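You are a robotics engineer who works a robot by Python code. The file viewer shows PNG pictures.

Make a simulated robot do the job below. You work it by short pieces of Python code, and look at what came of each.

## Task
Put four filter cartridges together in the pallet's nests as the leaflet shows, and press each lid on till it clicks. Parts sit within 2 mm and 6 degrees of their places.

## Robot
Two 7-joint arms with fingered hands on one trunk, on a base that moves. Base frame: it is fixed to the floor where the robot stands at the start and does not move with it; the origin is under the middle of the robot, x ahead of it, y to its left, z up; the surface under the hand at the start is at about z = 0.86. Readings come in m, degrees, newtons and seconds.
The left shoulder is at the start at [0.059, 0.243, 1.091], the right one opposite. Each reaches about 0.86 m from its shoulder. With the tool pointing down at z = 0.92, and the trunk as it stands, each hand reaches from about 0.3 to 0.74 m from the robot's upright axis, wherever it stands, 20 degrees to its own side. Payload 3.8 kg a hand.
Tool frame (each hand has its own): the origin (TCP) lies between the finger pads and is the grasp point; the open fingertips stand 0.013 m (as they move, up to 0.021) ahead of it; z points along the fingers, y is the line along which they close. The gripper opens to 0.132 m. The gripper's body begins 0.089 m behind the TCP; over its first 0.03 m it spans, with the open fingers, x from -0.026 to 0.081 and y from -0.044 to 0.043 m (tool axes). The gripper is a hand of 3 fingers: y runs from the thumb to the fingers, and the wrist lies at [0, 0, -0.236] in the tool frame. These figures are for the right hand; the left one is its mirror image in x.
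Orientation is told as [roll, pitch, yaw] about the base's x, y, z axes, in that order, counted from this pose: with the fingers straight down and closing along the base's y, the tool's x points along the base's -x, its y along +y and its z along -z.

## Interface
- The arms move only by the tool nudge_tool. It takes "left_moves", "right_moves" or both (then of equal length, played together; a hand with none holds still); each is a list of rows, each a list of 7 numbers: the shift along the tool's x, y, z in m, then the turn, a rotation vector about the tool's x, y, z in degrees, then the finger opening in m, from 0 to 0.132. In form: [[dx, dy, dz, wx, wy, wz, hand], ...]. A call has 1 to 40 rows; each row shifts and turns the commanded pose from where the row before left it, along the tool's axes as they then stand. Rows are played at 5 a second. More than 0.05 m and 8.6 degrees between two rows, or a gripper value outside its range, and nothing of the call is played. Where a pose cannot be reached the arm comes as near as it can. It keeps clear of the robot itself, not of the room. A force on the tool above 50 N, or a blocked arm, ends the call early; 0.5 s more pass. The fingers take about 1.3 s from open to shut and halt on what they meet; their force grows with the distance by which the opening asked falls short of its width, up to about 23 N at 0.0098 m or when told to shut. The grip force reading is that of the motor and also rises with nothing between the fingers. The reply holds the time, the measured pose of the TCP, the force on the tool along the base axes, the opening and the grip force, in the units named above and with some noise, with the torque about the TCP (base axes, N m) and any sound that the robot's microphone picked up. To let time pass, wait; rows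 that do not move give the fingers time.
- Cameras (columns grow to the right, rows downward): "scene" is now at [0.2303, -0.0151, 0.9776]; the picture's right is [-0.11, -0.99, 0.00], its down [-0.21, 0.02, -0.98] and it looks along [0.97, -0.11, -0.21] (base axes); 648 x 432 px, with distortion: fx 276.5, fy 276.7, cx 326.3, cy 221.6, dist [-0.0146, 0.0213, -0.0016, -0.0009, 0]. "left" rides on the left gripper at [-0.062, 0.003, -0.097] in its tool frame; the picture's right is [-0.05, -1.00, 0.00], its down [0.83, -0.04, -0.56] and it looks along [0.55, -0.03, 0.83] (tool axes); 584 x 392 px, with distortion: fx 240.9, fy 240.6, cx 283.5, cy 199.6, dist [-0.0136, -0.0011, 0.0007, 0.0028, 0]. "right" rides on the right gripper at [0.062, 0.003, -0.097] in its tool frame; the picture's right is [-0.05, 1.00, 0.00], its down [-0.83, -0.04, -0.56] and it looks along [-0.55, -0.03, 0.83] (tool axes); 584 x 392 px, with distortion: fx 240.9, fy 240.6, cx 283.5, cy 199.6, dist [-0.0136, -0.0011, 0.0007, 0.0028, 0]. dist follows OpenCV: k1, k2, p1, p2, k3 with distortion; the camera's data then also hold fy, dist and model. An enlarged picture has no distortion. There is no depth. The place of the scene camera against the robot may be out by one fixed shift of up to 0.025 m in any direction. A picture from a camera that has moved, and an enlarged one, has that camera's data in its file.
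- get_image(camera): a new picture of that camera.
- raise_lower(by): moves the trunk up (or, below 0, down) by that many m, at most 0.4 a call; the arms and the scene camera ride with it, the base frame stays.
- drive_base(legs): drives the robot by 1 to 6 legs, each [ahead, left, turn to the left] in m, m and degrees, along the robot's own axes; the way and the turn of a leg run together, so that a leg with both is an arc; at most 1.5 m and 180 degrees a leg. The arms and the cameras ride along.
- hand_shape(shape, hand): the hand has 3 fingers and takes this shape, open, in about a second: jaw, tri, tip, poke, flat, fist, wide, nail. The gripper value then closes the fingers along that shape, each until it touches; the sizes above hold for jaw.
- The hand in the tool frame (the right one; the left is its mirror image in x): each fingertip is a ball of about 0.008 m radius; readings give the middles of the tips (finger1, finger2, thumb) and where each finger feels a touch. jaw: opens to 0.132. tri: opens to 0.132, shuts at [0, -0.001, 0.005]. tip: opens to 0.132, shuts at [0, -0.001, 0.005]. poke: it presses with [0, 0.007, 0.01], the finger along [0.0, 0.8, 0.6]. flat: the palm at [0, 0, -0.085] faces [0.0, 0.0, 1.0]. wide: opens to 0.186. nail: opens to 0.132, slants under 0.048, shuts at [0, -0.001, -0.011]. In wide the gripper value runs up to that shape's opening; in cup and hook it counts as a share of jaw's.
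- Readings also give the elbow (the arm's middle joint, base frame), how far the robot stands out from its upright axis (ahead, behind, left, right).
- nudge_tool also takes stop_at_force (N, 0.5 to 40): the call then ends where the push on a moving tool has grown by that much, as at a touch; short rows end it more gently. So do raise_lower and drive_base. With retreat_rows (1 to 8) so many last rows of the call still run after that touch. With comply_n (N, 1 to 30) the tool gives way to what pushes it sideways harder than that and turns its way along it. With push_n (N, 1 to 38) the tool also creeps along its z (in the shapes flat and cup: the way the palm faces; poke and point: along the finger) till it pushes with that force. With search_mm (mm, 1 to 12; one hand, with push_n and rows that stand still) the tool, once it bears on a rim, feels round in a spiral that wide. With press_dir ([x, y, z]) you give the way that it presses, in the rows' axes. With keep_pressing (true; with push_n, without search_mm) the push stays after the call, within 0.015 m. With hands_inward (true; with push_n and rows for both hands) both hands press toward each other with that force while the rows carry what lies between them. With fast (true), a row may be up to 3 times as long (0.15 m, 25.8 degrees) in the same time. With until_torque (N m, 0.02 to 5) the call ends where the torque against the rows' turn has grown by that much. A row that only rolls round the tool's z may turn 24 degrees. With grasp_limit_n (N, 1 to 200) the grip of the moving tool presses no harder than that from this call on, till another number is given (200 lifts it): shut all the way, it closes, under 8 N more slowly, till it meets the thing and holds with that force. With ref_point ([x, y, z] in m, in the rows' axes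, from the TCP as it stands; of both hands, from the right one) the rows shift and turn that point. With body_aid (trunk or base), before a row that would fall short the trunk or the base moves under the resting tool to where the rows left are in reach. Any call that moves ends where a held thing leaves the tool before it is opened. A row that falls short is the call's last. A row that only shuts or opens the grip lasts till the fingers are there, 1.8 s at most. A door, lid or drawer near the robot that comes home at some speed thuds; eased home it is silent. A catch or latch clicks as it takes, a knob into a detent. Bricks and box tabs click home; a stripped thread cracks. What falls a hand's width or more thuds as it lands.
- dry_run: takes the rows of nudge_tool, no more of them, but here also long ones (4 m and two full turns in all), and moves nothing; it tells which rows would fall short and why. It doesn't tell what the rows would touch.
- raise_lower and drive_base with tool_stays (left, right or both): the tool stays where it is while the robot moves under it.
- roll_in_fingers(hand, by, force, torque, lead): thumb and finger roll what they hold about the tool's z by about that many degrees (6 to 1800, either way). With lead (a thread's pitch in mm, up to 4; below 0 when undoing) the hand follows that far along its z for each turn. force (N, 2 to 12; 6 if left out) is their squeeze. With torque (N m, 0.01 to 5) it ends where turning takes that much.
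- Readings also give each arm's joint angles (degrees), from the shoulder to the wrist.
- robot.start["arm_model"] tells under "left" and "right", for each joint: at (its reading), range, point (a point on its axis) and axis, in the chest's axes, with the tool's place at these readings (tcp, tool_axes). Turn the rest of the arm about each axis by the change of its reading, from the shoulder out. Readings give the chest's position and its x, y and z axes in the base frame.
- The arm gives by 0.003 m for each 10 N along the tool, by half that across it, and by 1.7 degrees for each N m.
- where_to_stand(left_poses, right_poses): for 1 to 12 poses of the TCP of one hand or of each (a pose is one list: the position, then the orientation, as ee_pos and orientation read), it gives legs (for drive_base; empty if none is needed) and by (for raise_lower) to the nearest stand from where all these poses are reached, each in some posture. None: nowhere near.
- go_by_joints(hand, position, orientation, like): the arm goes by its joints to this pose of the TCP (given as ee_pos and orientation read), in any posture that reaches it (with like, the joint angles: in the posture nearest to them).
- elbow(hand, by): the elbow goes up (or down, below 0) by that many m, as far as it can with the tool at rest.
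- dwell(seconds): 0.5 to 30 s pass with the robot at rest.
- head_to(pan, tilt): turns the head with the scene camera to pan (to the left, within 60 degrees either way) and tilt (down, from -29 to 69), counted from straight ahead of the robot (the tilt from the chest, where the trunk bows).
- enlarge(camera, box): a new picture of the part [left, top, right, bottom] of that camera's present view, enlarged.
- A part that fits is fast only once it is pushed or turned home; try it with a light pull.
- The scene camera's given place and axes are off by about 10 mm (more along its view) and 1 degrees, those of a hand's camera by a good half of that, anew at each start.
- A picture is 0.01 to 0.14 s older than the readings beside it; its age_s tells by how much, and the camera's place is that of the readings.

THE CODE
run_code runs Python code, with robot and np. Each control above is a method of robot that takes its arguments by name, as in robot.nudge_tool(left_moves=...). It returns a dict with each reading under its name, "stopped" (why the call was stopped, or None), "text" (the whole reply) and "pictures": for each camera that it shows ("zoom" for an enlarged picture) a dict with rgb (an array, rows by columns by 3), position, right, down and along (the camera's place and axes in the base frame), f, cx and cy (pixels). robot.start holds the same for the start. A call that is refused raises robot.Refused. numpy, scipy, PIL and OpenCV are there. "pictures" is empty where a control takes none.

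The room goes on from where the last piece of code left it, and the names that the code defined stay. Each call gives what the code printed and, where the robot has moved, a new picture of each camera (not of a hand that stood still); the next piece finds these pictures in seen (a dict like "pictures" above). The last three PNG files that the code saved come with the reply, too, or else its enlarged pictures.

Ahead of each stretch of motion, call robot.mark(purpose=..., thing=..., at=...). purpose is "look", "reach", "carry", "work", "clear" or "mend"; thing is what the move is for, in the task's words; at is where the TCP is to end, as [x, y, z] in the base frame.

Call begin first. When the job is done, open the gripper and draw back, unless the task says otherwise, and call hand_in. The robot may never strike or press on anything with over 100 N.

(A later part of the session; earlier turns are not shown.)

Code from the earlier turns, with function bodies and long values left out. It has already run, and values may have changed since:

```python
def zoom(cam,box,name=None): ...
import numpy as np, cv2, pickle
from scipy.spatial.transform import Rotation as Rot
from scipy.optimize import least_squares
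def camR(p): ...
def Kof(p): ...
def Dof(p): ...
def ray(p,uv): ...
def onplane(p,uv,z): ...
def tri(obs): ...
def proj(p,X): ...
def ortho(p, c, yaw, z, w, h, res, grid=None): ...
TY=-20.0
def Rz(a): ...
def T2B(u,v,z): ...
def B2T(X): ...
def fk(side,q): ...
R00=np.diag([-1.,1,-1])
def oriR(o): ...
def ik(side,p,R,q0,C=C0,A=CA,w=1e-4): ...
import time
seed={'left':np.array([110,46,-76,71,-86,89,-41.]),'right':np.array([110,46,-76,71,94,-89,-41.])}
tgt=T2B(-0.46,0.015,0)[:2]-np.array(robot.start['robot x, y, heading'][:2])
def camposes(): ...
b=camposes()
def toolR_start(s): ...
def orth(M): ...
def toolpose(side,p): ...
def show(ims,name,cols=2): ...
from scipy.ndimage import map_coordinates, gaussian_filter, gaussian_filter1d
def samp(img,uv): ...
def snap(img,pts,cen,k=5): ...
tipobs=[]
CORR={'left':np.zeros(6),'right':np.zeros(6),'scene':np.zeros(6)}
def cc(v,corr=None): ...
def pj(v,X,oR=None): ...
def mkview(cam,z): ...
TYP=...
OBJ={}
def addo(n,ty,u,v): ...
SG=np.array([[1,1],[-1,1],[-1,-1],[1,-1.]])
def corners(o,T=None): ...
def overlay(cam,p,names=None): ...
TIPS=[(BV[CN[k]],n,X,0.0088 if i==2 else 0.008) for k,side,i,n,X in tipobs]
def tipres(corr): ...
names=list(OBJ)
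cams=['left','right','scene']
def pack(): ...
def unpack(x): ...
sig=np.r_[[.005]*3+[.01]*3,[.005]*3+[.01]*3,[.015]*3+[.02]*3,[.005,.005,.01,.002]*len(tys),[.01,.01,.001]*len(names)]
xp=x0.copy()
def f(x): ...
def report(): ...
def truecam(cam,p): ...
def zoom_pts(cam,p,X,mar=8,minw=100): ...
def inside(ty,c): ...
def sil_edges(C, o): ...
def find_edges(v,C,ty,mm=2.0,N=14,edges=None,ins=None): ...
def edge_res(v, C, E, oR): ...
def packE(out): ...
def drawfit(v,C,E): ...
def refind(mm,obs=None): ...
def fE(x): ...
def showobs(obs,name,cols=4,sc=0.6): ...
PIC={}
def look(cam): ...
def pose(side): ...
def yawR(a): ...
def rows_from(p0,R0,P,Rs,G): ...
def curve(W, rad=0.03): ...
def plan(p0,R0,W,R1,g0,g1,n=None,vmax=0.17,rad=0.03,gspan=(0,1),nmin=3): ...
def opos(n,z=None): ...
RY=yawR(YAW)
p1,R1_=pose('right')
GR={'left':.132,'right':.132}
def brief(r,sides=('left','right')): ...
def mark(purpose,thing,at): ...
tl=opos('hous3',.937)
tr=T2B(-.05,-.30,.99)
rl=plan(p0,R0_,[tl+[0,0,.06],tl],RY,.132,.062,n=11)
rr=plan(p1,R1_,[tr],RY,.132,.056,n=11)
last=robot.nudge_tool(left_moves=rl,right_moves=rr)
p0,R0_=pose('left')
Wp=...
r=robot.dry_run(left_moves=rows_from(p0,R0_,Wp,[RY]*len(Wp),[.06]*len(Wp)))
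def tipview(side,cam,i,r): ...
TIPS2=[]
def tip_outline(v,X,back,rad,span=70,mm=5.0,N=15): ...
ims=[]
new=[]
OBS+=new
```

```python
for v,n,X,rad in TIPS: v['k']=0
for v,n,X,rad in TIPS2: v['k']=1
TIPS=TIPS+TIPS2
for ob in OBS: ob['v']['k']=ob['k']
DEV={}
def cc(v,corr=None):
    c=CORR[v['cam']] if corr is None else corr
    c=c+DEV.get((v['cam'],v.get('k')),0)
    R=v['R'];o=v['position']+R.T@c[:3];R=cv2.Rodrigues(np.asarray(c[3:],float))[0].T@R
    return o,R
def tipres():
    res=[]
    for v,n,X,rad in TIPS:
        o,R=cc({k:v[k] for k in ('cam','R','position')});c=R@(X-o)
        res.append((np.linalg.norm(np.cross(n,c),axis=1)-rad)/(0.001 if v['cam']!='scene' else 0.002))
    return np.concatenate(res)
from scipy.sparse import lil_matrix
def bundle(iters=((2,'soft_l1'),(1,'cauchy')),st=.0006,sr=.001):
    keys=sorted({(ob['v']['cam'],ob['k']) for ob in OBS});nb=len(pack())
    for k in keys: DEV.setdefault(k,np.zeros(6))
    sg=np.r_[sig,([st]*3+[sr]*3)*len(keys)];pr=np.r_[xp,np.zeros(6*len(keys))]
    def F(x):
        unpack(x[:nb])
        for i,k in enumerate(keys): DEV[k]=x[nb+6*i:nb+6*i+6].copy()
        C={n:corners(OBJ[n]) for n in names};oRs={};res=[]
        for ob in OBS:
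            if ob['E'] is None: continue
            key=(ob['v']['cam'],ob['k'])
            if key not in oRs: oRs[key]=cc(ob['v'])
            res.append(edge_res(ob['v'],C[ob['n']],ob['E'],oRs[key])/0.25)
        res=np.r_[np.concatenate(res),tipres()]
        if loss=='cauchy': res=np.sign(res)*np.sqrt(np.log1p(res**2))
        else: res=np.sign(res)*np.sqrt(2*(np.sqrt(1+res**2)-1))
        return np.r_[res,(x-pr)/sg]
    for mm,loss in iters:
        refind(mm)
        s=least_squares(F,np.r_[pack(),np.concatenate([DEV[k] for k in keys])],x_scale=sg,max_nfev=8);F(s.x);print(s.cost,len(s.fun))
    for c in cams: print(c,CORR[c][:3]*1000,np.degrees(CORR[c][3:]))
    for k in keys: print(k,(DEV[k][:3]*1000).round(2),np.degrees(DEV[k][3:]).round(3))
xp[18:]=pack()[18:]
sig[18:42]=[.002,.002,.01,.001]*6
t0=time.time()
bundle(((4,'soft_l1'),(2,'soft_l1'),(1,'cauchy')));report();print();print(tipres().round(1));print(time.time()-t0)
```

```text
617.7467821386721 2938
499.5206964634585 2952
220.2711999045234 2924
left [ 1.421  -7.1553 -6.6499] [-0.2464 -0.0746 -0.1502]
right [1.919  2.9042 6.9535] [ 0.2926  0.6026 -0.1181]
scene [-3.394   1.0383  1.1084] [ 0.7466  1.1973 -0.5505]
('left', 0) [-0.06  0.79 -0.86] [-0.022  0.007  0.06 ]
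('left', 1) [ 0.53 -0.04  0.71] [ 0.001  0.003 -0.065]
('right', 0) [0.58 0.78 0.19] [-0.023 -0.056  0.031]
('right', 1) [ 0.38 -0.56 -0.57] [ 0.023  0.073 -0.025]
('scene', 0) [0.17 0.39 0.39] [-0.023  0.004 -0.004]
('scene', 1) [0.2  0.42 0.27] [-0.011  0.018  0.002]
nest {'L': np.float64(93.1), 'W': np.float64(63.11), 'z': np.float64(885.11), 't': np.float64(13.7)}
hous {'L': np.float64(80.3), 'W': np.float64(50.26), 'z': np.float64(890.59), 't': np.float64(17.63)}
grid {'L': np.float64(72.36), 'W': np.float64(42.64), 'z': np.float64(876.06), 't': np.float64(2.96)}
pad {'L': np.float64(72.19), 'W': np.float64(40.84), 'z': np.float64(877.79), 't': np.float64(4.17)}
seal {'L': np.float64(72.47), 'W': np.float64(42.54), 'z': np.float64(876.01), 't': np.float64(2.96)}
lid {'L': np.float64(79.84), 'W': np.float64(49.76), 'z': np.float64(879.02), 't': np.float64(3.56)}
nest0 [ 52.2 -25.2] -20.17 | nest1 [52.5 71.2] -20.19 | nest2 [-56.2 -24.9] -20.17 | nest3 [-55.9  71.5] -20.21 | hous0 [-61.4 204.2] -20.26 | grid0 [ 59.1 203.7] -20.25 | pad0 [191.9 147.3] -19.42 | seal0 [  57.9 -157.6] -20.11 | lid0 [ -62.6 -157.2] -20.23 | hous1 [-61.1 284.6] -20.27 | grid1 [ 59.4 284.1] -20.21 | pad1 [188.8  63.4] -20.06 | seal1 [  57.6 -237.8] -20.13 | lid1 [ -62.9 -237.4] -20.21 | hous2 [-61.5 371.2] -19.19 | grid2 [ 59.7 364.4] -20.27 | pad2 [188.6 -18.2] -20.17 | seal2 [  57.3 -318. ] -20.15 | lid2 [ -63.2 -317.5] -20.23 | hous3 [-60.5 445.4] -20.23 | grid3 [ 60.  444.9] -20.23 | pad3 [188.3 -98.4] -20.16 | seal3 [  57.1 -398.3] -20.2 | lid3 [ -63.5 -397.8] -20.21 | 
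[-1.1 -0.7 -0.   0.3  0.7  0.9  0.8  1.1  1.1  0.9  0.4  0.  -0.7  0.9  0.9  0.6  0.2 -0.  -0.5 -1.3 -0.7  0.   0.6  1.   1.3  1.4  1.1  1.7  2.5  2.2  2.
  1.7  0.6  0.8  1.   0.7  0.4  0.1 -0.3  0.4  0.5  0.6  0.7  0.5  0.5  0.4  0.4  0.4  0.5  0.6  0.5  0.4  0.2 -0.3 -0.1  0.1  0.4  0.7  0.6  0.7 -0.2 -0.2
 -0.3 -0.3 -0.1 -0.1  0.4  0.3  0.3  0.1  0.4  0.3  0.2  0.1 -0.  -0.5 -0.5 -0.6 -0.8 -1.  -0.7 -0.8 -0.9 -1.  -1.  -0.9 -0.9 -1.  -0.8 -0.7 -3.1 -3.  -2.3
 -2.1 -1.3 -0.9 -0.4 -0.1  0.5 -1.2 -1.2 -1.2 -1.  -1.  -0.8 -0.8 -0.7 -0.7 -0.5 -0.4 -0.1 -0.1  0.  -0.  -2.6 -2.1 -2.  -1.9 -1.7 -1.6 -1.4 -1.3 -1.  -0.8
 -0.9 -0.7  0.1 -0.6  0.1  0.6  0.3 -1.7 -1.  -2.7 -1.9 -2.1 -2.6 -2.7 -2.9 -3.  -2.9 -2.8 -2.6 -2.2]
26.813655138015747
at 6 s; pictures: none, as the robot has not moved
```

```python
print({c:PIC[c]['age_s'] for c in PIC})
old={c:PIC[c] for c in PIC}
last=robot.dwell(seconds=0.5);brief(last)
for c in cams: look(c);print(c,(PIC[c]['position']-old[c]['position'])*1000,PIC[c]['along']-old[c]['along'],PIC[c]['age_s'])
ims=[];TIPS3=[]
for side in ('left','right'):
    for i in range(3):
        v,X,tp,tR=tipview(side,side,i,last);rad=.0088 if i==2 else .008
        n,px=tip_outline(v,X,tR@np.array([0,.5*(1 if i<2 else -1),-.87]),rad,span=80);TIPS3.append((v,n,X,rad));im=v['rgb'].copy()
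        for p in px: cv2.circle(im,(int(round(p[0])),int(round(p[1]))),2,(255,0,0),-1)
        ims.append(im)
        o,R=cc(v);print(side,i,((np.linalg.norm(np.cross(n,R@(X-o)),axis=1)-rad)*1000).round(1))
show(ims,'a.png',3)
```

```text
{'left': 0.111, 'right': 0.135, 'scene': 0.132}
t 6.5 stopped None
left [0.7375, 0.4728, 0.9379] [-0.1, -0.1, -20.1] F [0.6, -0.1, 0.4] w 0.0606 gf 0.1 tips [[-0.012, 0.0381, 0.0053], [0.012, 0.0382, 0.0045], [0.0003, -0.0401, 0.004]] q [11.4, 107.5, 16.3, 111.1, -74.1, 86.9, -61.7]
right [0.4907, -0.2293, 0.99] [0.0, -0.1, -20.1] F [0.0, 0.1, -0.2] w 0.0558 gf 0.0 tips [[0.0114, 0.0362, 0.0055], [-0.0118, 0.0353, 0.0054], [-0.0006, -0.0374, 0.0043]] q [105.0, 97.0, -63.1, 120.5, 109.1, -95.0, -39.5]
  > left_mean force: [0.14, 0.08, 0.03]
  > right_mean force: [-0.16, 0.42, -0.05]
left [0.1 0.1 0.1] [0.     0.0001 0.0001] 0.123
right [0.1 0.1 0. ] [-0.0007 -0.001  -0.0001] 0.114
scene [0. 0. 0.] [0. 0. 0.] 0.111
left 0 [-0.4 -0.4 -0.3 -0.3  0.1  0.1  0.7  0.9  0.9  1.1  1.1  0.9  0.8  0.6 -4.1]
left 1 [ 0.8  0.4  0.6  1.   1.1  1.5  1.6  1.6  1.4  1.3  0.9  0.7  0.2 -0.2 -4.4]
left 2 [-0.4  0.  -0.1  0.   0.1 -0.1  0.3  0.2  0.7  0.8  0.4  0.7  0.6  0.4  0.5]
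right 0 [ 0.6  0.7  1.2  1.2  1.6  1.7  1.6  0.8  1.4  0.9  0.7  0.4 -0.2 -0.8 -0.8]
right 1 [ 0.   0.3  0.   0.6  0.8  0.9  0.8  0.8  0.5  0.7  0.4 -0.2 -0.3 -0.8 -0.4]
right 2 [ 0.7  0.7  0.9 -0.   0.4  0.3 -0.1  0.1  0.1 -0.1 -0.2 -0.4 -0.6 -0.6 -0.6]
at 6 s; pictures: scene, a.png
```

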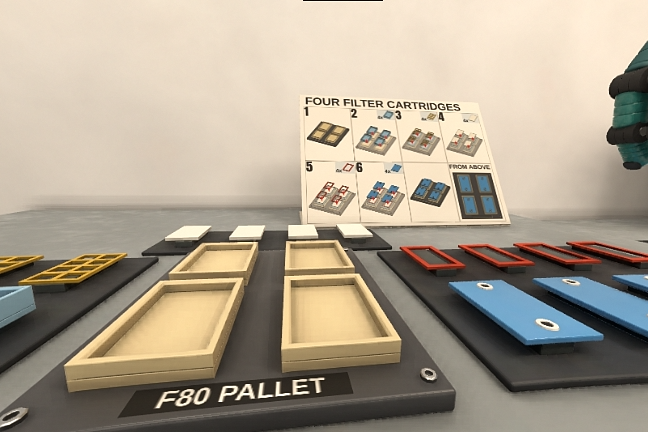

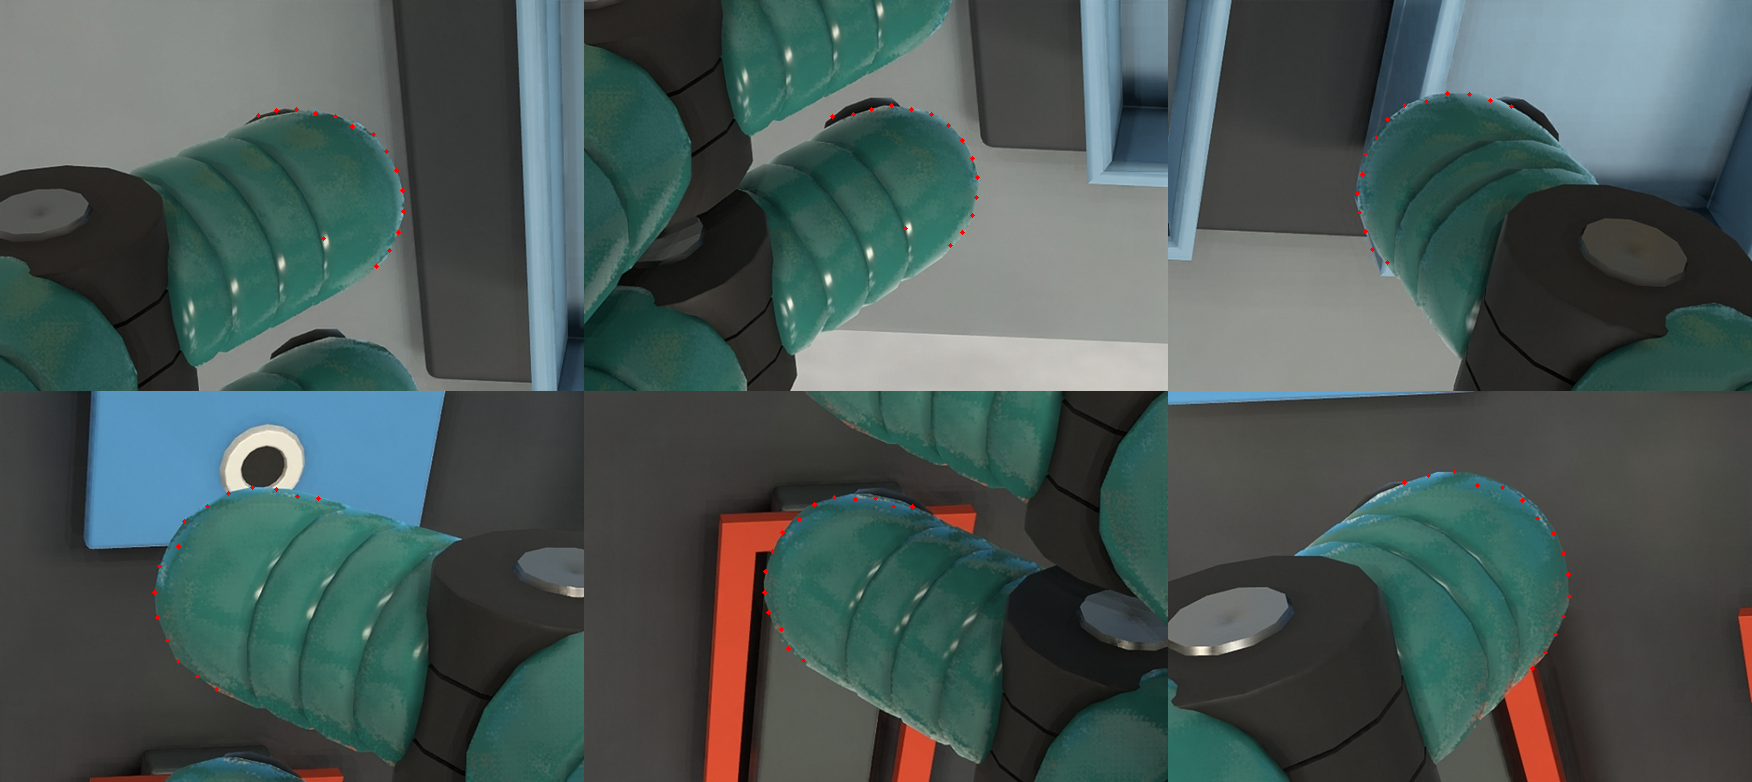

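```python
OBS=[ob for ob in OBS if ob['k']==0];DEV={k:v for k,v in DEV.items() if k[1]==0}
def addobs(k,spec):
    new=[]
    for c,ns in spec:
        for n in ns:
            v=zoom_pts(c,PIC[c],corners(OBJ[n]))
            if v is not None: v['k']=k;new.append(dict(v=v,n=n,k=k))
    OBS.extend(new);return new
new=addobs(2,(('left',['hous1','hous2','hous3','grid2','grid3']),('right',['lid0','lid1','lid2','lid3','seal1','seal2','seal3','nest0','nest2']),('scene',['nest0','nest1','nest2','nest3','grid0','seal0','lid0'])))
def nomtips(side,w):
    m=1 if side=='right' else -1
    return np.array([[.012*m,w/2+.008,.005],[-.012*m,w/2+.008,.005],[0,-w/2-.0088,.0042]])
T1=[]
for (k,side,i,n,X),(v,_,_,rad) in zip(tipobs,TIPS[:9]):
    tp,tR=toolpose(side,b[side]);T1.append((v,n,tp+tR@nomtips(side,.132)[i],rad))
for k,(v,n,X,rad) in enumerate(TIPS3):
    side=v['cam'];tp,tR=toolpose(side,v);T1.append((v,n,tp+tR@nomtips(side,GR[side])[k%3],rad))
TIPS=T1
def tipres():
    res=[]
    for v,n,X,rad in TIPS:
        o,R=cc({k:v[k] for k in ('cam','R','position')});c=R@(X-o)
        res.append((np.linalg.norm(np.cross(n,c),axis=1)-rad+.0001)/(0.0005 if v['cam']!='scene' else 0.001))
    return np.concatenate(res)
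TYP['pad'].update(L=.0724,W=.0424,t=.005);xp[18:]=pack()[18:]
sig[18:42]=[.002,.002,.01,.001]*6;sig[30:34]=[.00002,.00002,.01,.00002];xp[30:34]=[.0724,.0424,.879,.005]
bundle(((4,'soft_l1'),(2,'soft_l1'),(1,'cauchy')),st=.0003,sr=.0005);report();print();print((tipres()*.5).round(1))
```

```text
880.9664072741198 2945
755.4665446021172 2918
255.82833498629574 2865
left [-0.269  -6.8628 -7.7198] [-0.3278 -0.0066 -0.1624]
right [3.0598 2.9677 5.307 ] [ 0.1143  0.6028 -0.1735]
scene [-3.8963  0.7963  0.8588] [ 0.7921  1.1403 -0.5623]
('left', 0) [-0.38  0.82 -0.99] [-0.018 -0.003  0.047]
('left', 2) [-0.1  -0.57  1.15] [ 0.013 -0.008 -0.049]
('right', 0) [0.29 0.57 0.32] [-0.042 -0.008  0.042]
('right', 2) [-0.73 -0.3  -0.14] [ 0.038 -0.002 -0.041]
('scene', 0) [ 0.03 -0.01  0.03] [-0.005 -0.007 -0.005]
('scene', 2) [-0.01  0.02 -0.01] [0.006 0.009 0.004]
nest {'L': np.float64(93.35), 'W': np.float64(63.23), 'z': np.float64(885.96), 't': np.float64(13.85)}
hous {'L': np.float64(80.44), 'W': np.float64(50.35), 'z': np.float64(891.32), 't': np.float64(17.72)}
grid {'L': np.float64(72.7), 'W': np.float64(42.7), 'z': np.float64(876.89), 't': np.float64(3.0)}
pad {'L': np.float64(72.38), 'W': np.float64(42.38), 'z': np.float64(879.29), 't': np.float64(4.96)}
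seal {'L': np.float64(72.77), 'W': np.float64(42.63), 'z': np.float64(876.88), 't': np.float64(3.0)}
lid {'L': np.float64(80.03), 'W': np.float64(49.82), 'z': np.float64(879.77), 't': np.float64(3.65)}
nest0 [ 52.8 -24.3] -20.15 | nest1 [52.9 72.4] -20.1 | nest2 [-56. -24.] -20.1 | nest3 [-55.8  72.5] -20.12 | hous0 [-61.5 205.5] -20.14 | grid0 [ 59.4 205.2] -20.13 | pad0 [192.8 149.8] -19.31 | seal0 [  58.5 -157. ] -20.13 | lid0 [ -62.3 -156.6] -20.22 | hous1 [-61.3 286. ] -20.17 | grid1 [ 59.6 285.8] -20.15 | pad1 [189.8  64. ] -20.07 | seal1 [  58.3 -237.4] -20.11 | lid1 [ -62.5 -236.9] -20.22 | hous2 [-61.7 372.8] -19.15 | grid2 [ 59.8 366.5] -20.07 | pad2 [189.4 -16.4] -20.18 | seal2 [  58.2 -317.8] -20.2 | lid2 [ -62.9 -317.2] -20.22 | hous3 [-60.7 447.2] -20.2 | grid3 [ 60.  446.8] -20.17 | pad3 [189.4 -97.1] -20.88 | seal3 [  57.9 -398.3] -20.26 | lid3 [ -63.2 -397.7] -20.26 | 
[-0.  -0.1 -0.2 -0.8 -1.1 -1.1 -1.2  0.7  0.4 -0.1 -0.7 -1.1 -1.6  0.1  0.1 -0.  -0.1 -0.  -0.1 -0.4 -0.3 -0.   0.   0.  -0.  -0.1  0.5  0.5  0.9  0.2 -0.1
 -0.3  0.4  0.6  0.7  0.3 -0.1 -0.3 -0.4  0.1  0.   0.1  0.2  0.1  0.2  0.1  0.2 -0.1 -0.1 -0.  -0.  -0.1 -0.1  0.1 -0.  -0.1 -0.1  0.1 -0.1 -0.1 -0.2 -0.4
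 -0.5 -0.6 -0.4 -0.5  0.1  0.1  0.2  0.3  0.4  0.3  0.3  0.3 -4.2  0.8  0.1  0.1  0.2  0.1  0.3  0.3  0.3  0.2  0.2  0.  -0.  -0.2 -0.4 -4.2  1.   1.4  1.2
  1.2  1.1  0.8  1.   0.7  0.9  0.8  0.1  0.2 -0.2 -0.5 -0.5  0.3  0.1  0.3  0.1  0.3  0.3  0.1 -0.6  0.1 -0.3 -0.2 -0.3 -0.5 -0.8 -0.5 -0.3 -0.1 -0.5  0.
  0.2  0.3  0.2  0.3  0.1  0.4  0.2 -0.2 -0.1 -0.5  0.1  0.   0.1  0.2 -0.6 -0.1 -0.1 -0.3 -0.   0.1  0.1  0.2  0.1  0.1  0.3  0.4]
at 6 s; pictures: 169_zoom.png, 170_zoom.png, 171_zoom.png
```

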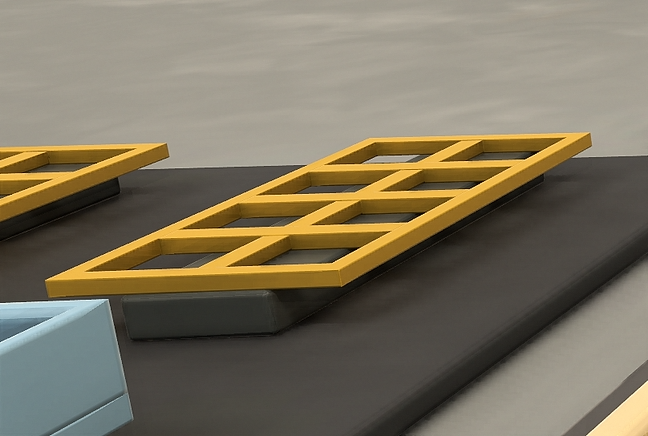

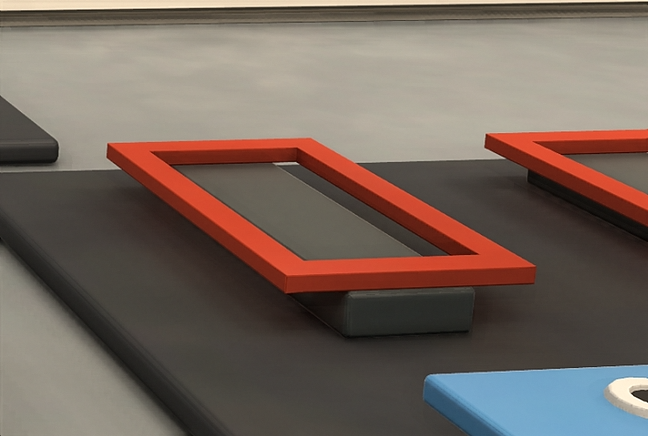

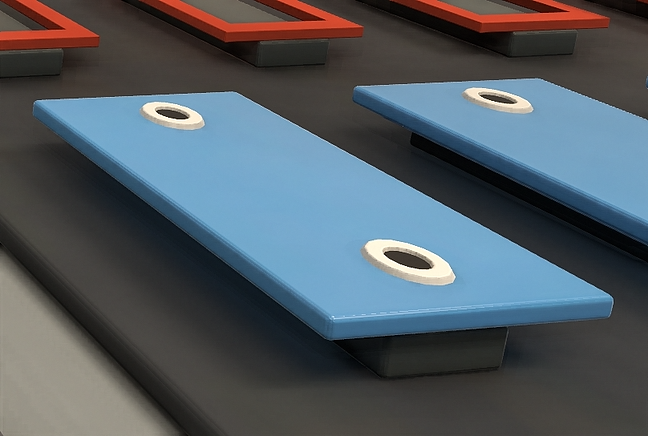

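```python
xp[18:]=pack()[18:]
xp[18:42]=[.0928,.0628,.886,.0138, .080,.050,.891,.0176, .0724,.0424,.877,.003, .0724,.0424,.879,.005, .0724,.0424,.877,.003, .0797,.0497,.880,.0037]
sig[18:42]=[.00001,.00001,.01,.0001]*6
bundle(((2,'soft_l1'),(1,'cauchy')),st=.001,sr=.001);report();print();print((tipres()*.5).round(1))
def box6(q,T):
    R=Rz(q[3]*1000)@Rot.from_rotvec([q[4],q[5],0]).as_matrix()
    top=np.c_[SG*[T['L']/2,T['W']/2],np.zeros(4)]
    return np.r_[top,top-[0,0,T['t']]]@R.T+q[:3]
def fitbox(views,ty,q0,sg=(.005,.005,.003,.003,1e-5,1e-5),mms=(4,2,1),T=None,edges=None,ins=None):
    T=T or TYP[ty];q=np.array(q0,float);sg=np.array(sg)
    for it,mm in enumerate(mms):
        Es=[]
        for v in views:
            e=find_edges(v,box6(q,T),ty,mm,N=24,edges=edges,ins=ins);Es.append(packE(e) if e else None)
        oRs=[cc(v) for v in views]
        def F(x):
            C=box6(x,T);res=np.concatenate([edge_res(v,C,E,oR)/.15 for v,E,oR in zip(views,Es,oRs) if E is not None])
            res=np.sign(res)*(np.sqrt(np.log1p(res**2)) if it==len(mms)-1 else np.sqrt(2*(np.sqrt(1+res**2)-1)))
            return np.r_[res,(x-q0)/sg]
        s=least_squares(F,q,x_scale=sg);q=s.x
    sd=np.sqrt(np.diag(np.linalg.inv(s.jac.T@s.jac)))
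    C=box6(q,T);res=np.concatenate([edge_res(v,C,E,oR) for v,E,oR in zip(views,Es,oRs) if E is not None])
    return dict(q=q,sd=sd,n=len(res),med=np.median(np.abs(res)),ims=[drawfit(v,C,E) for v,E in zip(views,Es)])
def qof(n,z=None): return np.r_[opos(n,z),OBJ[n]['a']*.001,0,0]
def pq(nm,f):
    q=f['q'];print(nm,'uvz',(B2T(q[:3])*1000).round(2),'yaw',round(q[3]*1000,2),'tilt',np.degrees(q[4:]).round(2),'sd',(f['sd'][:4]*1000).round(2),'n',f['n'],'med',round(f['med'],3))
def measure(cam,n,q0=None,ty=None,**kw):
    ty=ty or OBJ[n]['ty'];q0=qof(n) if q0 is None else q0
    v=zoom_pts(cam,PIC[cam],box6(q0,kw.get('T') or TYP[ty]),mar=10)
    f=fitbox([v],ty,q0,**kw);f['v']=v;pq(n,f);return f
f=measure('left','hous3');show(f['ims'],'a.png',1)
tp,tR=toolpose('left',PIC['left']);print(B2T(tp)*1000)
```

```text
617.7941658904463 2915
208.85995406358296 2860
left [ 0.2947 -6.9226 -8.1101] [-0.3159 -0.0207 -0.115 ]
right [3.1886 3.0391 5.1366] [ 0.1724  0.5776 -0.1459]
scene [-4.5089  0.2957  1.3458] [ 0.7893  1.22   -0.5488]
('left', 0) [ 0.54  0.68 -0.07] [-0.01   0.004  0.062]
('left', 2) [ 1.12 -0.26  1.35] [ 0.006  0.007 -0.056]
('right', 0) [0.66 0.64 0.7 ] [-0.067 -0.037  0.055]
('right', 2) [ 0.67  0.04 -0.3 ] [ 0.069  0.044 -0.042]
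('scene', 0) [-0.14 -0.4   0.03] [-0.002 -0.015 -0.006]
('scene', 2) [-0.27 -0.35 -0.01] [0.013 0.016 0.001]
nest {'L': np.float64(92.8), 'W': np.float64(62.81), 'z': np.float64(887.23), 't': np.float64(13.86)}
hous {'L': np.float64(80.0), 'W': np.float64(50.0), 'z': np.float64(892.51), 't': np.float64(17.7)}
grid {'L': np.float64(72.4), 'W': np.float64(42.4), 'z': np.float64(878.12), 't': np.float64(2.99)}
pad {'L': np.float64(72.4), 'W': np.float64(42.39), 'z': np.float64(879.93), 't': np.float64(4.3)}
seal {'L': np.float64(72.4), 'W': np.float64(42.4), 'z': np.float64(878.11), 't': np.float64(3.01)}
lid {'L': np.float64(79.7), 'W': np.float64(49.7), 'z': np.float64(880.95), 't': np.float64(3.61)}
nest0 [ 52.1 -23.8] -20.19 | nest1 [52.4 72.4] -20.2 | nest2 [-56.1 -23.4] -20.16 | nest3 [-55.8  72.7] -20.19 | hous0 [-61.3 205. ] -20.22 | grid0 [ 59.  204.6] -20.22 | pad0 [191.8 149.3] -19.37 | seal0 [  57.8 -155.9] -20.17 | lid0 [ -62.5 -155.4] -20.27 | hous1 [-61.  285.1] -20.23 | grid1 [ 59.3 284.7] -20.2 | pad1 [188.8  63.9] -20.06 | seal1 [  57.5 -236. ] -20.16 | lid1 [ -62.8 -235.5] -20.24 | hous2 [-61.3 371.5] -19.21 | grid2 [ 59.6 364.9] -20.17 | pad2 [188.5 -16.2] -20.23 | seal2 [  57.3 -316.1] -20.22 | lid2 [ -63.1 -315.5] -20.23 | hous3 [-60.3 445.4] -20.24 | grid3 [ 59.8 444.9] -20.21 | pad3 [188.3 -96.2] -20.28 | seal3 [  57.  -396.2] -20.25 | lid3 [ -63.5 -395.7] -20.24 | 
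[ 0.  -0.  -0.  -0.5 -0.7 -0.8 -1.   0.7  0.6  0.1 -0.4 -0.7 -1.3  0.4  0.2 -0.1 -0.4 -0.5 -0.7 -0.3 -0.3 -0.  -0.  -0.1 -0.1 -0.3  0.6  0.5  0.8  0.1 -0.2
 -0.4  0.6  0.7  0.8  0.4  0.  -0.2 -0.5  0.1  0.   0.1  0.2  0.   0.1  0.   0.2 -0.  -0.1 -0.1 -0.1 -0.1 -0.2  0.2  0.1 -0.  -0.1 -0.  -0.2 -0.2 -0.2 -0.3
 -0.3 -0.4 -0.1 -0.1  0.5  0.6  0.6  0.8  0.8  0.7  0.6  0.5 -4.1  0.7  0.   0.1  0.3  0.3  0.6  0.7  0.7  0.6  0.6  0.4  0.4  0.1 -0.1 -4.1  0.5  0.9  0.6
  0.6  0.5  0.2  0.4  0.2  0.5  0.4 -0.1  0.1 -0.1 -0.3 -0.2  0.2  0.   0.2  0.   0.1  0.1  0.  -0.7  0.  -0.3 -0.2 -0.3 -0.5 -0.7 -0.4 -0.4 -0.2 -0.6 -0.1
  0.1  0.2  0.2  0.3  0.1  0.4  0.3 -0.2 -0.1 -0.4  0.2  0.1  0.2  0.3 -0.5 -0.  -0.  -0.3  0.1  0.2  0.1  0.2  0.1  0.1  0.2  0.3]
hous3 uvz [-59.82 446.56 893.84] yaw -20.31 tilt [-0. -0.] sd [0.03 0.02 0.07 0.06] n 99 med 0.028
[-59.6381 445.5025 937.7179]
at 6 s; pictures: a.png
```

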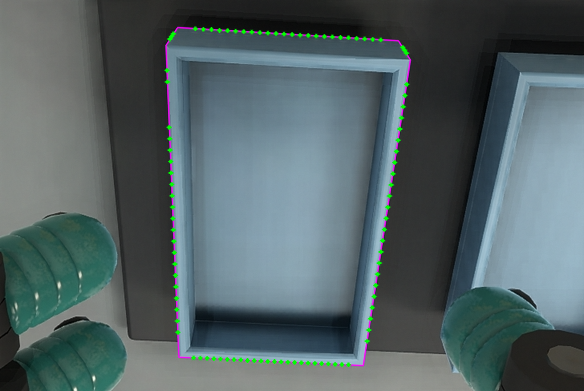

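```python
def still(g,n=2): return [[0,0,0,0,0,0,g]]*n
def nudge(side,rows,**kw):
    global last
    last=robot.nudge_tool(**{side+'_moves':rows},**kw);GR[side]=rows[-1][6];return last
def descend_grip(side,f,thing,depth,force=8,n=5,dx=0.0):
    q=f['q'];p,R=toolpose(side,PIC[side]);R1=yawR(q[3]*1000)
    tgt=q[:3]+[0,0,.005-depth]+R1[:,0]*dx
    mark('reach',thing,tgt)
    rows=plan(p,R,[tgt+[0,0,.6*(p[2]-tgt[2])],tgt],R1,GR[side],GR[side],n=n,rad=.01)
    nudge(side,rows+still(GR[side],1)+still(0.,1),grasp_limit_n=force);brief(last,(side,))
    p,R=pose(side);print('at-target mm',(p-tgt)@Rz(TY)*1000,np.degrees(Rot.from_matrix(R@R1.T).as_rotvec()).round(2))
descend_grip('left',f,'housing',0.003)
g=measure('left','hous3',q0=f['q'],sg=(.003,.003,.003,.003,.03,.03));show(g['ims'],'a.png',1)
```

```text
t 9.2 stopped None
left [0.7359, 0.4732, 0.895] [0.0, 0.0, -20.4] F [-0.6, -0.1, 0.0] w 0.0457 gf 8.3 tips [[-0.0119, 0.0308, 0.0055], [0.0122, 0.0312, 0.0049], [0.0001, -0.0313, 0.0042]] q [8.3, 110.6, 9.9, 112.6, -74.7, 76.7, -62.7]
  > left_mean force: [0.1, 0.01, 0.16]
  > left_touch: [[-0.0113, 0.0242, 0.0049], [0.0109, 0.0244, 0.0041], [0.0001, -0.0252, 0.0042]]
  > right_mean force: [-0.3, -0.09, -0.08]
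  > left joints allow a turn about the tool's z of: [110.0, -260.0]
at-target mm [-0.7128 -0.965  -0.7201] [-0.15 -0.13 -0.26]
hous3 uvz [-59.64 445.74 892.47] yaw -20.51 tilt [-0.11 -0.21] sd [0.04 0.03 0.08 0.07] n 84 med 0.013
at 9 s; pictures: scene, left, a.png
```

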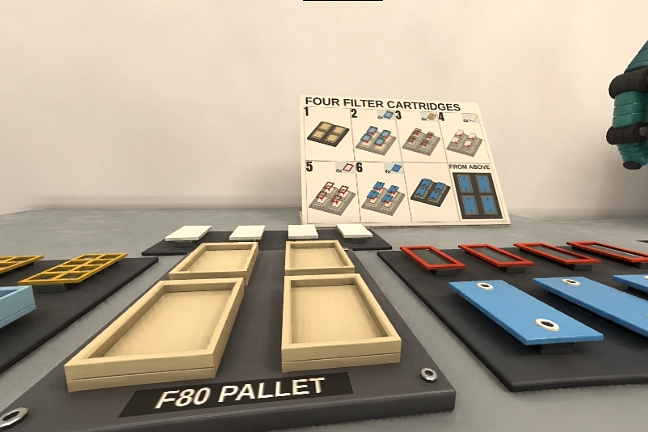

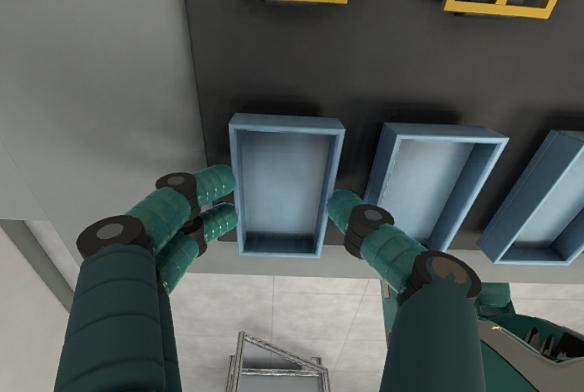

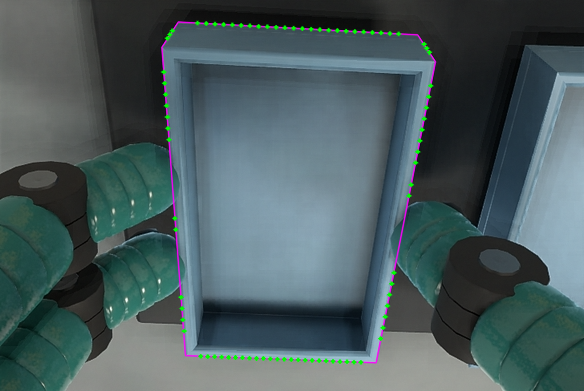

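```python
def Rq(q): return Rz(q[3]*1000)@Rot.from_rotvec([q[4],q[5],0]).as_matrix()
HELD={}
def set_held(side,g):
    p,R=toolpose(side,g['v']);HELD[side]=(R.T@(g['q'][:3]-p),R.T@Rq(g['q']))
    print('in hand mm',(HELD[side][0]*1000).round(2),'rot',np.degrees(Rot.from_matrix(HELD[side][1]@R00).as_rotvec()).round(2))
def held_q(side):
    p,R=toolpose(side,PIC[side]);Ro=R@HELD[side][1];a=np.degrees(np.arctan2(Ro[1,0],Ro[0,0]));w=Rot.from_matrix(Rz(-a)@Ro).as_rotvec()
    return np.r_[p+R@HELD[side][0],a*.001,w[0],w[1]]
def tool_for(side,pos,yaw):
    R=Rz(yaw)@HELD[side][1].T;return np.asarray(pos)-R@HELD[side][0],R
def carry(side,thing,pos,yaw,zc,vmax=.2):
    p,R=toolpose(side,PIC[side]);tgt,R1=tool_for(side,pos,yaw)
    mark('carry',thing,tgt)
    rows=plan(p,R,[np.r_[p[:2],zc],np.r_[tgt[:2],max(zc,tgt[2])],tgt],R1,0,0,vmax=vmax,rad=.035)
    nudge(side,rows+still(0.,2));brief(last,(side,))
    p,R=pose(side);print('at-target mm',(p-tgt)@Rz(TY)*1000,np.degrees(Rot.from_matrix(R@R1.T).as_rotvec()).round(2))
set_held('left',g)
carry('left','housing',opos('nest0',.917),-20.2,.945)
```

```text
in hand mm [-0.89  0.16  2.65] rot [ 0.02 -0.04 -0.07]
t 12.5 stopped None
left [0.7059, 0.214, 0.946] [0.2, 0.1, -20.6] F [0.2, -0.3, -0.3] w 0.0454 gf 7.7 tips [[-0.0119, 0.0308, 0.0055], [0.0122, 0.0312, 0.0049], [0.0001, -0.0313, 0.0042]] q [-56.1, 146.9, 91.0, 103.3, -73.1, 84.1, -29.8]
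  > left_touch: [[-0.0116, 0.0248, 0.005], [0.0109, 0.0258, 0.0051], [0.0001, -0.0253, 0.0043]]
  > left hand out of reach, approached as far as the arm can: row 12 (row 12: joint 2 at its end (1 is at the shoulder); short by 0.027 m and 0.0 degrees)
  > left joints allow a turn about the tool's z of: [140.0, -200.0]
at-target mm [-49.8942 215.6821  24.6672] [ 0.2   0.01 -0.26]
at 12 s; pictures: scene, left
```

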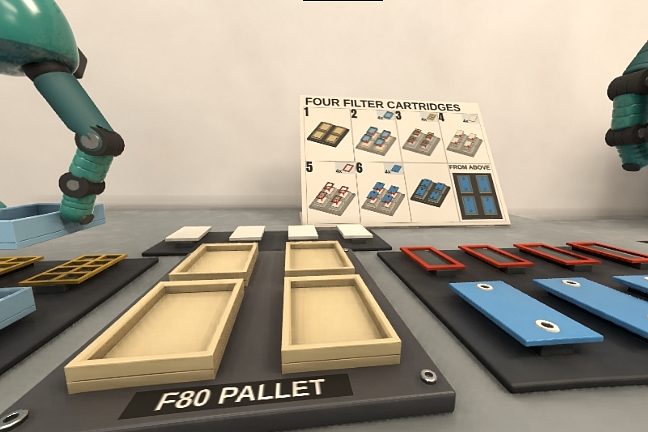

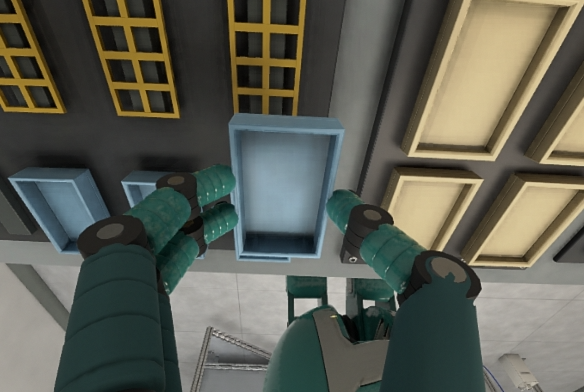

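```python
Cn=np.array(last['chest position']);An=np.array(last['chest axes']).T
q0=np.array(last['left_joint angles'])
def fkb(side,q):
    p,R,pts=fk(side,q);return Cn+An@p,An@R,[Cn+An@x for x in pts]
print(B2T(fkb('left',q0)[0]),B2T(pose('left')[0]))
for (u,v,z) in ((.052,-.024,1.0),(.0,.19,1.0),(0.0,.33,1.0)):
    q1,e=ik('left',T2B(u,v,z),RY,seed['left'],Cn,An);print((u,v,z),q1.round(),e)
    for t in np.linspace(0,1,9):
        p,R,pts=fkb('left',q0+(q1-q0)*t);print('  ',B2T(p).round(3),round(np.degrees(np.arccos(-R[2,2])),1),B2T(pts[3]).round(3))
```

```text
[0.0006 0.1911 0.9457] [0.0013 0.1917 0.9443]
(0.052, -0.024, 1.0) [134.  34. -88.  77. -66.  87. -21.] 1.7722785421557578e-06
code32:10: RuntimeWarning: invalid value encountered in arccos
  p,R,pts=fkb('left',q0+(q1-q0)*t);print('  ',B2T(p).round(3),round(np.degrees(np.arccos(-R[2,2])),1),B2T(pts[3]).round(3))
   [0.001 0.191 0.946] nan [-0.169  0.435  1.206]
   [0.035 0.329 1.021] 10.5 [-0.242  0.483  1.253]
   [0.024 0.441 1.055] 13.9 [-0.311  0.53   1.237]
   [0.016 0.487 1.024] 18.5 [-0.337  0.563  1.173]
   [0.042 0.443 0.967] 28.3 [-0.303  0.566  1.098]
   [0.082 0.32  0.936] 36.5 [-0.222  0.529  1.054]
   [0.094 0.166 0.945] 36.0 [-0.131  0.454  1.069]
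   [0.071 0.04  0.97 ] 23.5 [-0.074  0.353  1.139]
   [ 0.052 -0.024  1.   ] nan [-0.08   0.245  1.238]
(0.0, 0.19, 1.0) [128.  73. -85. 111. -69.  89. -26.] 1.5201587961603432e-06
   [0.001 0.191 0.946] nan [-0.169  0.435  1.206]
   [0.02  0.293 1.004] 11.3 [-0.224  0.463  1.26 ]
   [0.01  0.38  1.044] 15.0 [-0.284  0.498  1.271]
   [-0.007  0.431  1.046] 13.1 [-0.325  0.531  1.246]
   [-0.012  0.433  1.019] 11.4 [-0.331  0.554  1.2  ]
   [-0.001  0.385  0.99 ] 14.1 [-0.299  0.559  1.16 ]
   [0.01  0.308 0.978] 15.8 [-0.243  0.541  1.146]
   [0.009 0.234 0.983] 11.5 [-0.185  0.501  1.17 ]
   [0.   0.19 1.  ] nan [-0.153  0.447  1.231]
(0.0, 0.33, 1.0) [121.  92. -82. 109. -71.  93. -46.] 2.024853637484696e-06
   [0.001 0.191 0.946] nan [-0.169  0.435  1.206]
   [0.019 0.283 0.998] 12.2 [-0.215  0.453  1.261]
   [0.013 0.369 1.043] 17.8 [-0.27   0.479  1.284]
   [-0.007  0.434  1.061] 17.4 [-0.316  0.508  1.277]
   [-0.024  0.465  1.049] 13.0 [-0.34   0.534  1.248]
   [-0.026  0.459  1.022] 8.2 [-0.337  0.551  1.212]
   [-0.016  0.421  0.998] 6.3 [-0.308  0.555  1.187]
   [-0.005  0.371  0.991] 5.0 [-0.267  0.543  1.185]
   [0.   0.33 1.  ] nan [-0.231  0.519  1.211]
at 12 s; pictures: none, as the robot has not moved
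```

```python
P=T2B(0.0,.29,1.0)
q1,e=ik('left',P,RY,seed['left'],Cn,An);print(q1.round())
for t in np.linspace(0,1,7):
    p,R,pts=fkb('left',q0+(q1-q0)*t);print('  ',B2T(p).round(3),round(np.degrees(np.arccos(min(1,-R[2,2]))),1))
mark('mend','housing',P)
last=robot.go_by_joints(hand='left',position=[float(x) for x in P],orientation=[0,0,-20.2],like=[float(x) for x in q1]);brief(last,('left',))
p,R=pose('left');tgt,R1=tool_for('left',opos('nest0',.917),-20.2)
rows=plan(p,R,[tgt+[0,0,.04],tgt],R1,0,0,vmax=.2,rad=.035)
print(robot.dry_run(left_moves=rows)['text'])
```

```text
[123.  87. -83. 111. -70.  92. -39.]
   [0.001 0.191 0.946] 0.0
   [0.019 0.316 1.016] 14.4
   [-0.002  0.416  1.056] 16.9
   [-0.022  0.455  1.04 ] 11.5
   [-0.017  0.424  1.003] 8.1
   [-0.003  0.351  0.987] 7.6
   [0.   0.29 1.  ] 0.0
Traceback (most recent call last):
  File "code33", line 7, in <module>
    last=robot.go_by_joints(hand='left',position=[float(x) for x in P],orientation=[0,0,-20.2],like=[float(x) for x in q1]);brief(last,('left',))
Refused: it found no way there; nothing moved
at 12 s; pictures: scene
```

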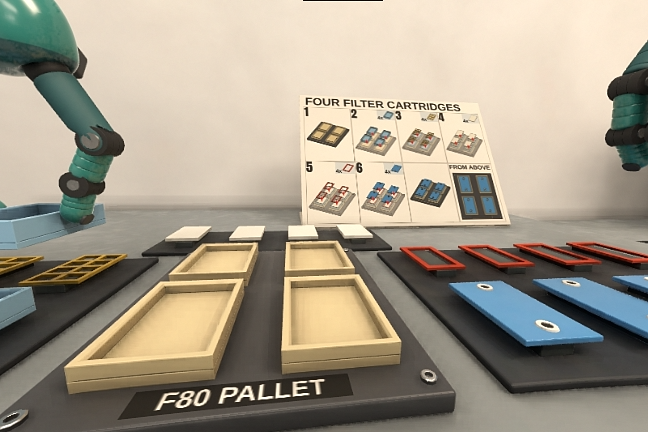

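```python
for (u,v,z) in ((0,.34,1.0),(0,.40,1.0),(-.02,.44,1.02)):
    P=T2B(u,v,z)
    q1,e=ik('left',P,RY,np.array([115,95,-78,105,-72,90,-50.]),Cn,An);print((u,v,z),q1.round())
    path=[fkb('left',q0+(q1-q0)*t) for t in np.linspace(0,1,11)]
    print('  max v',max(B2T(x[0])[1] for x in path).round(3),'min z',min(x[0][2] for x in path[1:]).round(3),'tilt',max(np.degrees(np.arccos(min(1,-x[1][2,2]))) for x in path).round(1))
    mark('mend','housing',P)
    try:
        last=robot.go_by_joints(hand='left',position=[float(x) for x in P],orientation=[0,0,-20.2],like=[float(x) for x in q1]);brief(last,('left',));break
    except robot.Refused as ex: print('  refused',ex)
```

```text
(0, 0.34, 1.0) [120.  93. -81. 109. -71.  93. -47.]
  max v 0.468 min z 0.987 tilt 18.6
  refused it found no way there; nothing moved
(0, 0.4, 1.0) [115.  98. -79. 105. -73.  95. -57.]
  max v 0.494 min z 0.985 tilt 19.8
  refused it found no way there; nothing moved
(-0.02, 0.44, 1.02) [111. 104. -72. 103. -72.  99. -63.]
  max v 0.503 min z 0.985 tilt 20.8
  refused it found no way there; nothing moved
at 12 s; pictures: scene
```

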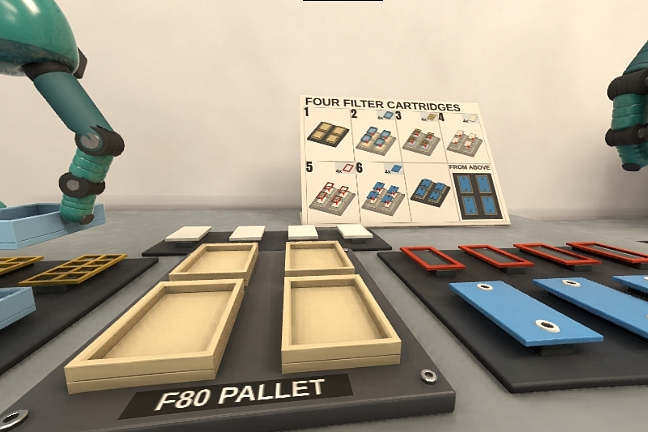

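```python
P=T2B(-.03,.36,1.01)
p,R=pose('left')
mark('mend','housing',P)
nudge('left',plan(p,R,[P],yawR(-20.2),0,0,vmax=.2));brief(last,('left',));print(B2T(last['left_elbow']))
q0=np.array(last['left_joint angles'])
for (u,v,z) in ((0.02,.20,1.0),(0,.28,1.0),(-.03,.36,1.01)):
    P=T2B(u,v,z)
    q1,e=ik('left',P,RY,np.array([120,88,-80,105,-72,90,-45.]),Cn,An);print((u,v,z),q1.round())
    path=[fkb('left',q0+(q1-q0)*t) for t in np.linspace(0,1,11)]
    zmin=min(x[0][2] for x in path[1:])
    print('  max v',max(B2T(x[0])[1] for x in path).round(3),'min z',zmin.round(3),'tilt',max(np.degrees(np.arccos(min(1,-x[1][2,2]))) for x in path).round(1))
    mark('mend','housing',P)
    try:
        last=robot.go_by_joints(hand='left',position=[float(x) for x in P],orientation=[0,0,-20.2],like=[float(x) for x in q1]);brief(last,('left',));break
    except robot.Refused as ex: print('  refused',ex)
```

```text
t 14.3 stopped None
left [0.7314, 0.3821, 1.0099] [0.0, -0.1, -20.1] F [-0.8, -0.2, -0.3] w 0.0454 gf 7.3 tips [[-0.0119, 0.0308, 0.0055], [0.0122, 0.0312, 0.0049], [0.0001, -0.0313, 0.0042]] q [-43.0, 121.9, 81.1, 105.2, -67.7, 92.5, -51.0]
  > left_touch: [[-0.0119, 0.0251, 0.0047], [0.0114, 0.0251, 0.005], [0.0004, -0.0248, 0.0041]]
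  > left joints allow a turn about the tool's z of: [120.0, -220.0]
[-0.28    0.5211  1.2222]
(0.02, 0.2, 1.0) [128.  72. -86. 106. -69.  89. -30.]
  max v 0.432 min z 0.963 tilt 18.7
  refused it found no way there; nothing moved
(0, 0.28, 1.0) [124.  86. -83. 111. -70.  92. -38.]
  max v 0.427 min z 0.976 tilt 10.9
  refused it found no way there; nothing moved
(-0.03, 0.36, 1.01) [117.  99. -76. 113. -70.  96. -48.]
  max v 0.431 min z 1.001 tilt 4.5
  refused it found no way there; nothing moved
at 14 s; pictures: scene, left
```

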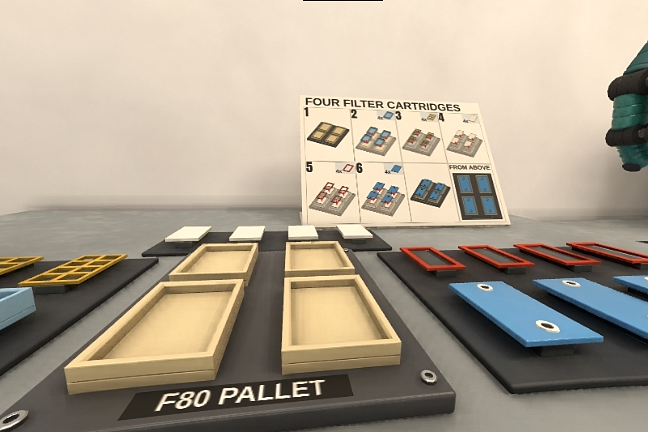

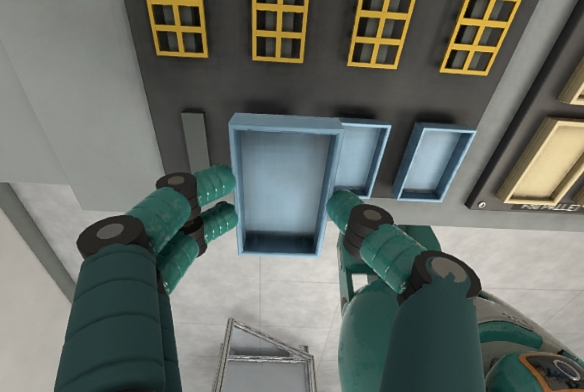

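```python
p,R=pose('left');tgt,R1=tool_for('left',opos('nest0',.917),-20.2)
for via in ([],[(-.08,.42,.97)],[(-.10,.45,.96)],[(-.12,.48,.96)],[(-.15,.45,.96)],[(-.06,.50,.95)],[(-.15,.52,1.0)],[(-.2,.5,.96)]):
    rows=[];pp=p
    if via:
        pp=T2B(*via[0]);rows=plan(p,R,[pp],R1,0,0,vmax=.25)
    rows+=plan(pp,R1 if via else R,[tgt+[0,0,.04],tgt],R1,0,0,vmax=.22,rad=.035)
    print(via,len(rows),robot.dry_run(left_moves=rows)['text'].split('\n')[0][:250])
```

```text
[] 15 left hand would fall short: row 7, 8, 9, 10, 11, 12, 13 (row 7: joint 2 at its end (1 is at the shoulder); short by 0.019 m and 0.0 degrees; another posture of the arm reaches the last pose; with body_aid the robot looks for a place from which the ro
[(-0.08, 0.42, 0.97)] 20 left hand would fall short: row 12, 13, 14, 15, 16, 17, 18, 20 (row 12: joint 2 at its end (1 is at the shoulder); short by 0.019 m and 0.0 degrees; another posture of the arm reaches the last pose; with body_aid the robot looks for a place from whic
[(-0.1, 0.45, 0.96)] 22 left hand would fall short: row 14, 15, 16, 17, 18, 19, 20 (row 14: joint 2 at its end (1 is at the shoulder); short by 0.022 m and 0.0 degrees; another posture of the arm reaches the last pose; with body_aid the robot looks for a place from which th
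[(-0.12, 0.48, 0.96)] 25 left hand would fall short: row 17, 18, 19, 20, 21, 22, 23 (row 17: joint 2 at its end (1 is at the shoulder); short by 0.04 m and 0.0 degrees; another posture of the arm reaches the last pose; with body_aid the robot looks for a place from which the
[(-0.15, 0.45, 0.96)] 24 left hand would fall short: row 16, 17, 18, 19, 20, 21, 22 (row 16: joint 2 at its end (1 is at the shoulder); short by 0.028 m and 0.0 degrees; another posture of the arm reaches the last pose; with body_aid the robot looks for a place from which th
[(-0.06, 0.5, 0.95)] 25 left hand would fall short: row 16, 17, 18, 19, 20, 21, 22, 23, 25 (row 16: joint 2 at its end (1 is at the shoulder); short by 0.008 m and 0.0 degrees; another posture of the arm reaches the last pose; with body_aid the robot looks for a place from 
[(-0.15, 0.52, 1.0)] 28 left hand would fall short: row 20, 21, 22, 23, 24, 25, 26 (row 20: joint 2 at its end (1 is at the shoulder); short by 0.041 m and 0.0 degrees; another posture of the arm reaches the last pose; with body_aid the robot looks for a place from which th
[(-0.2, 0.5, 0.96)] 28 left hand would fall short: row 20, 21, 22, 23, 24, 25, 26 (row 20: joint 2 at its end (1 is at the shoulder); short by 0.039 m and 0.0 degrees; another posture of the arm reaches the last pose; with body_aid the robot looks for a place from which th
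at 14 s; pictures: scene
```

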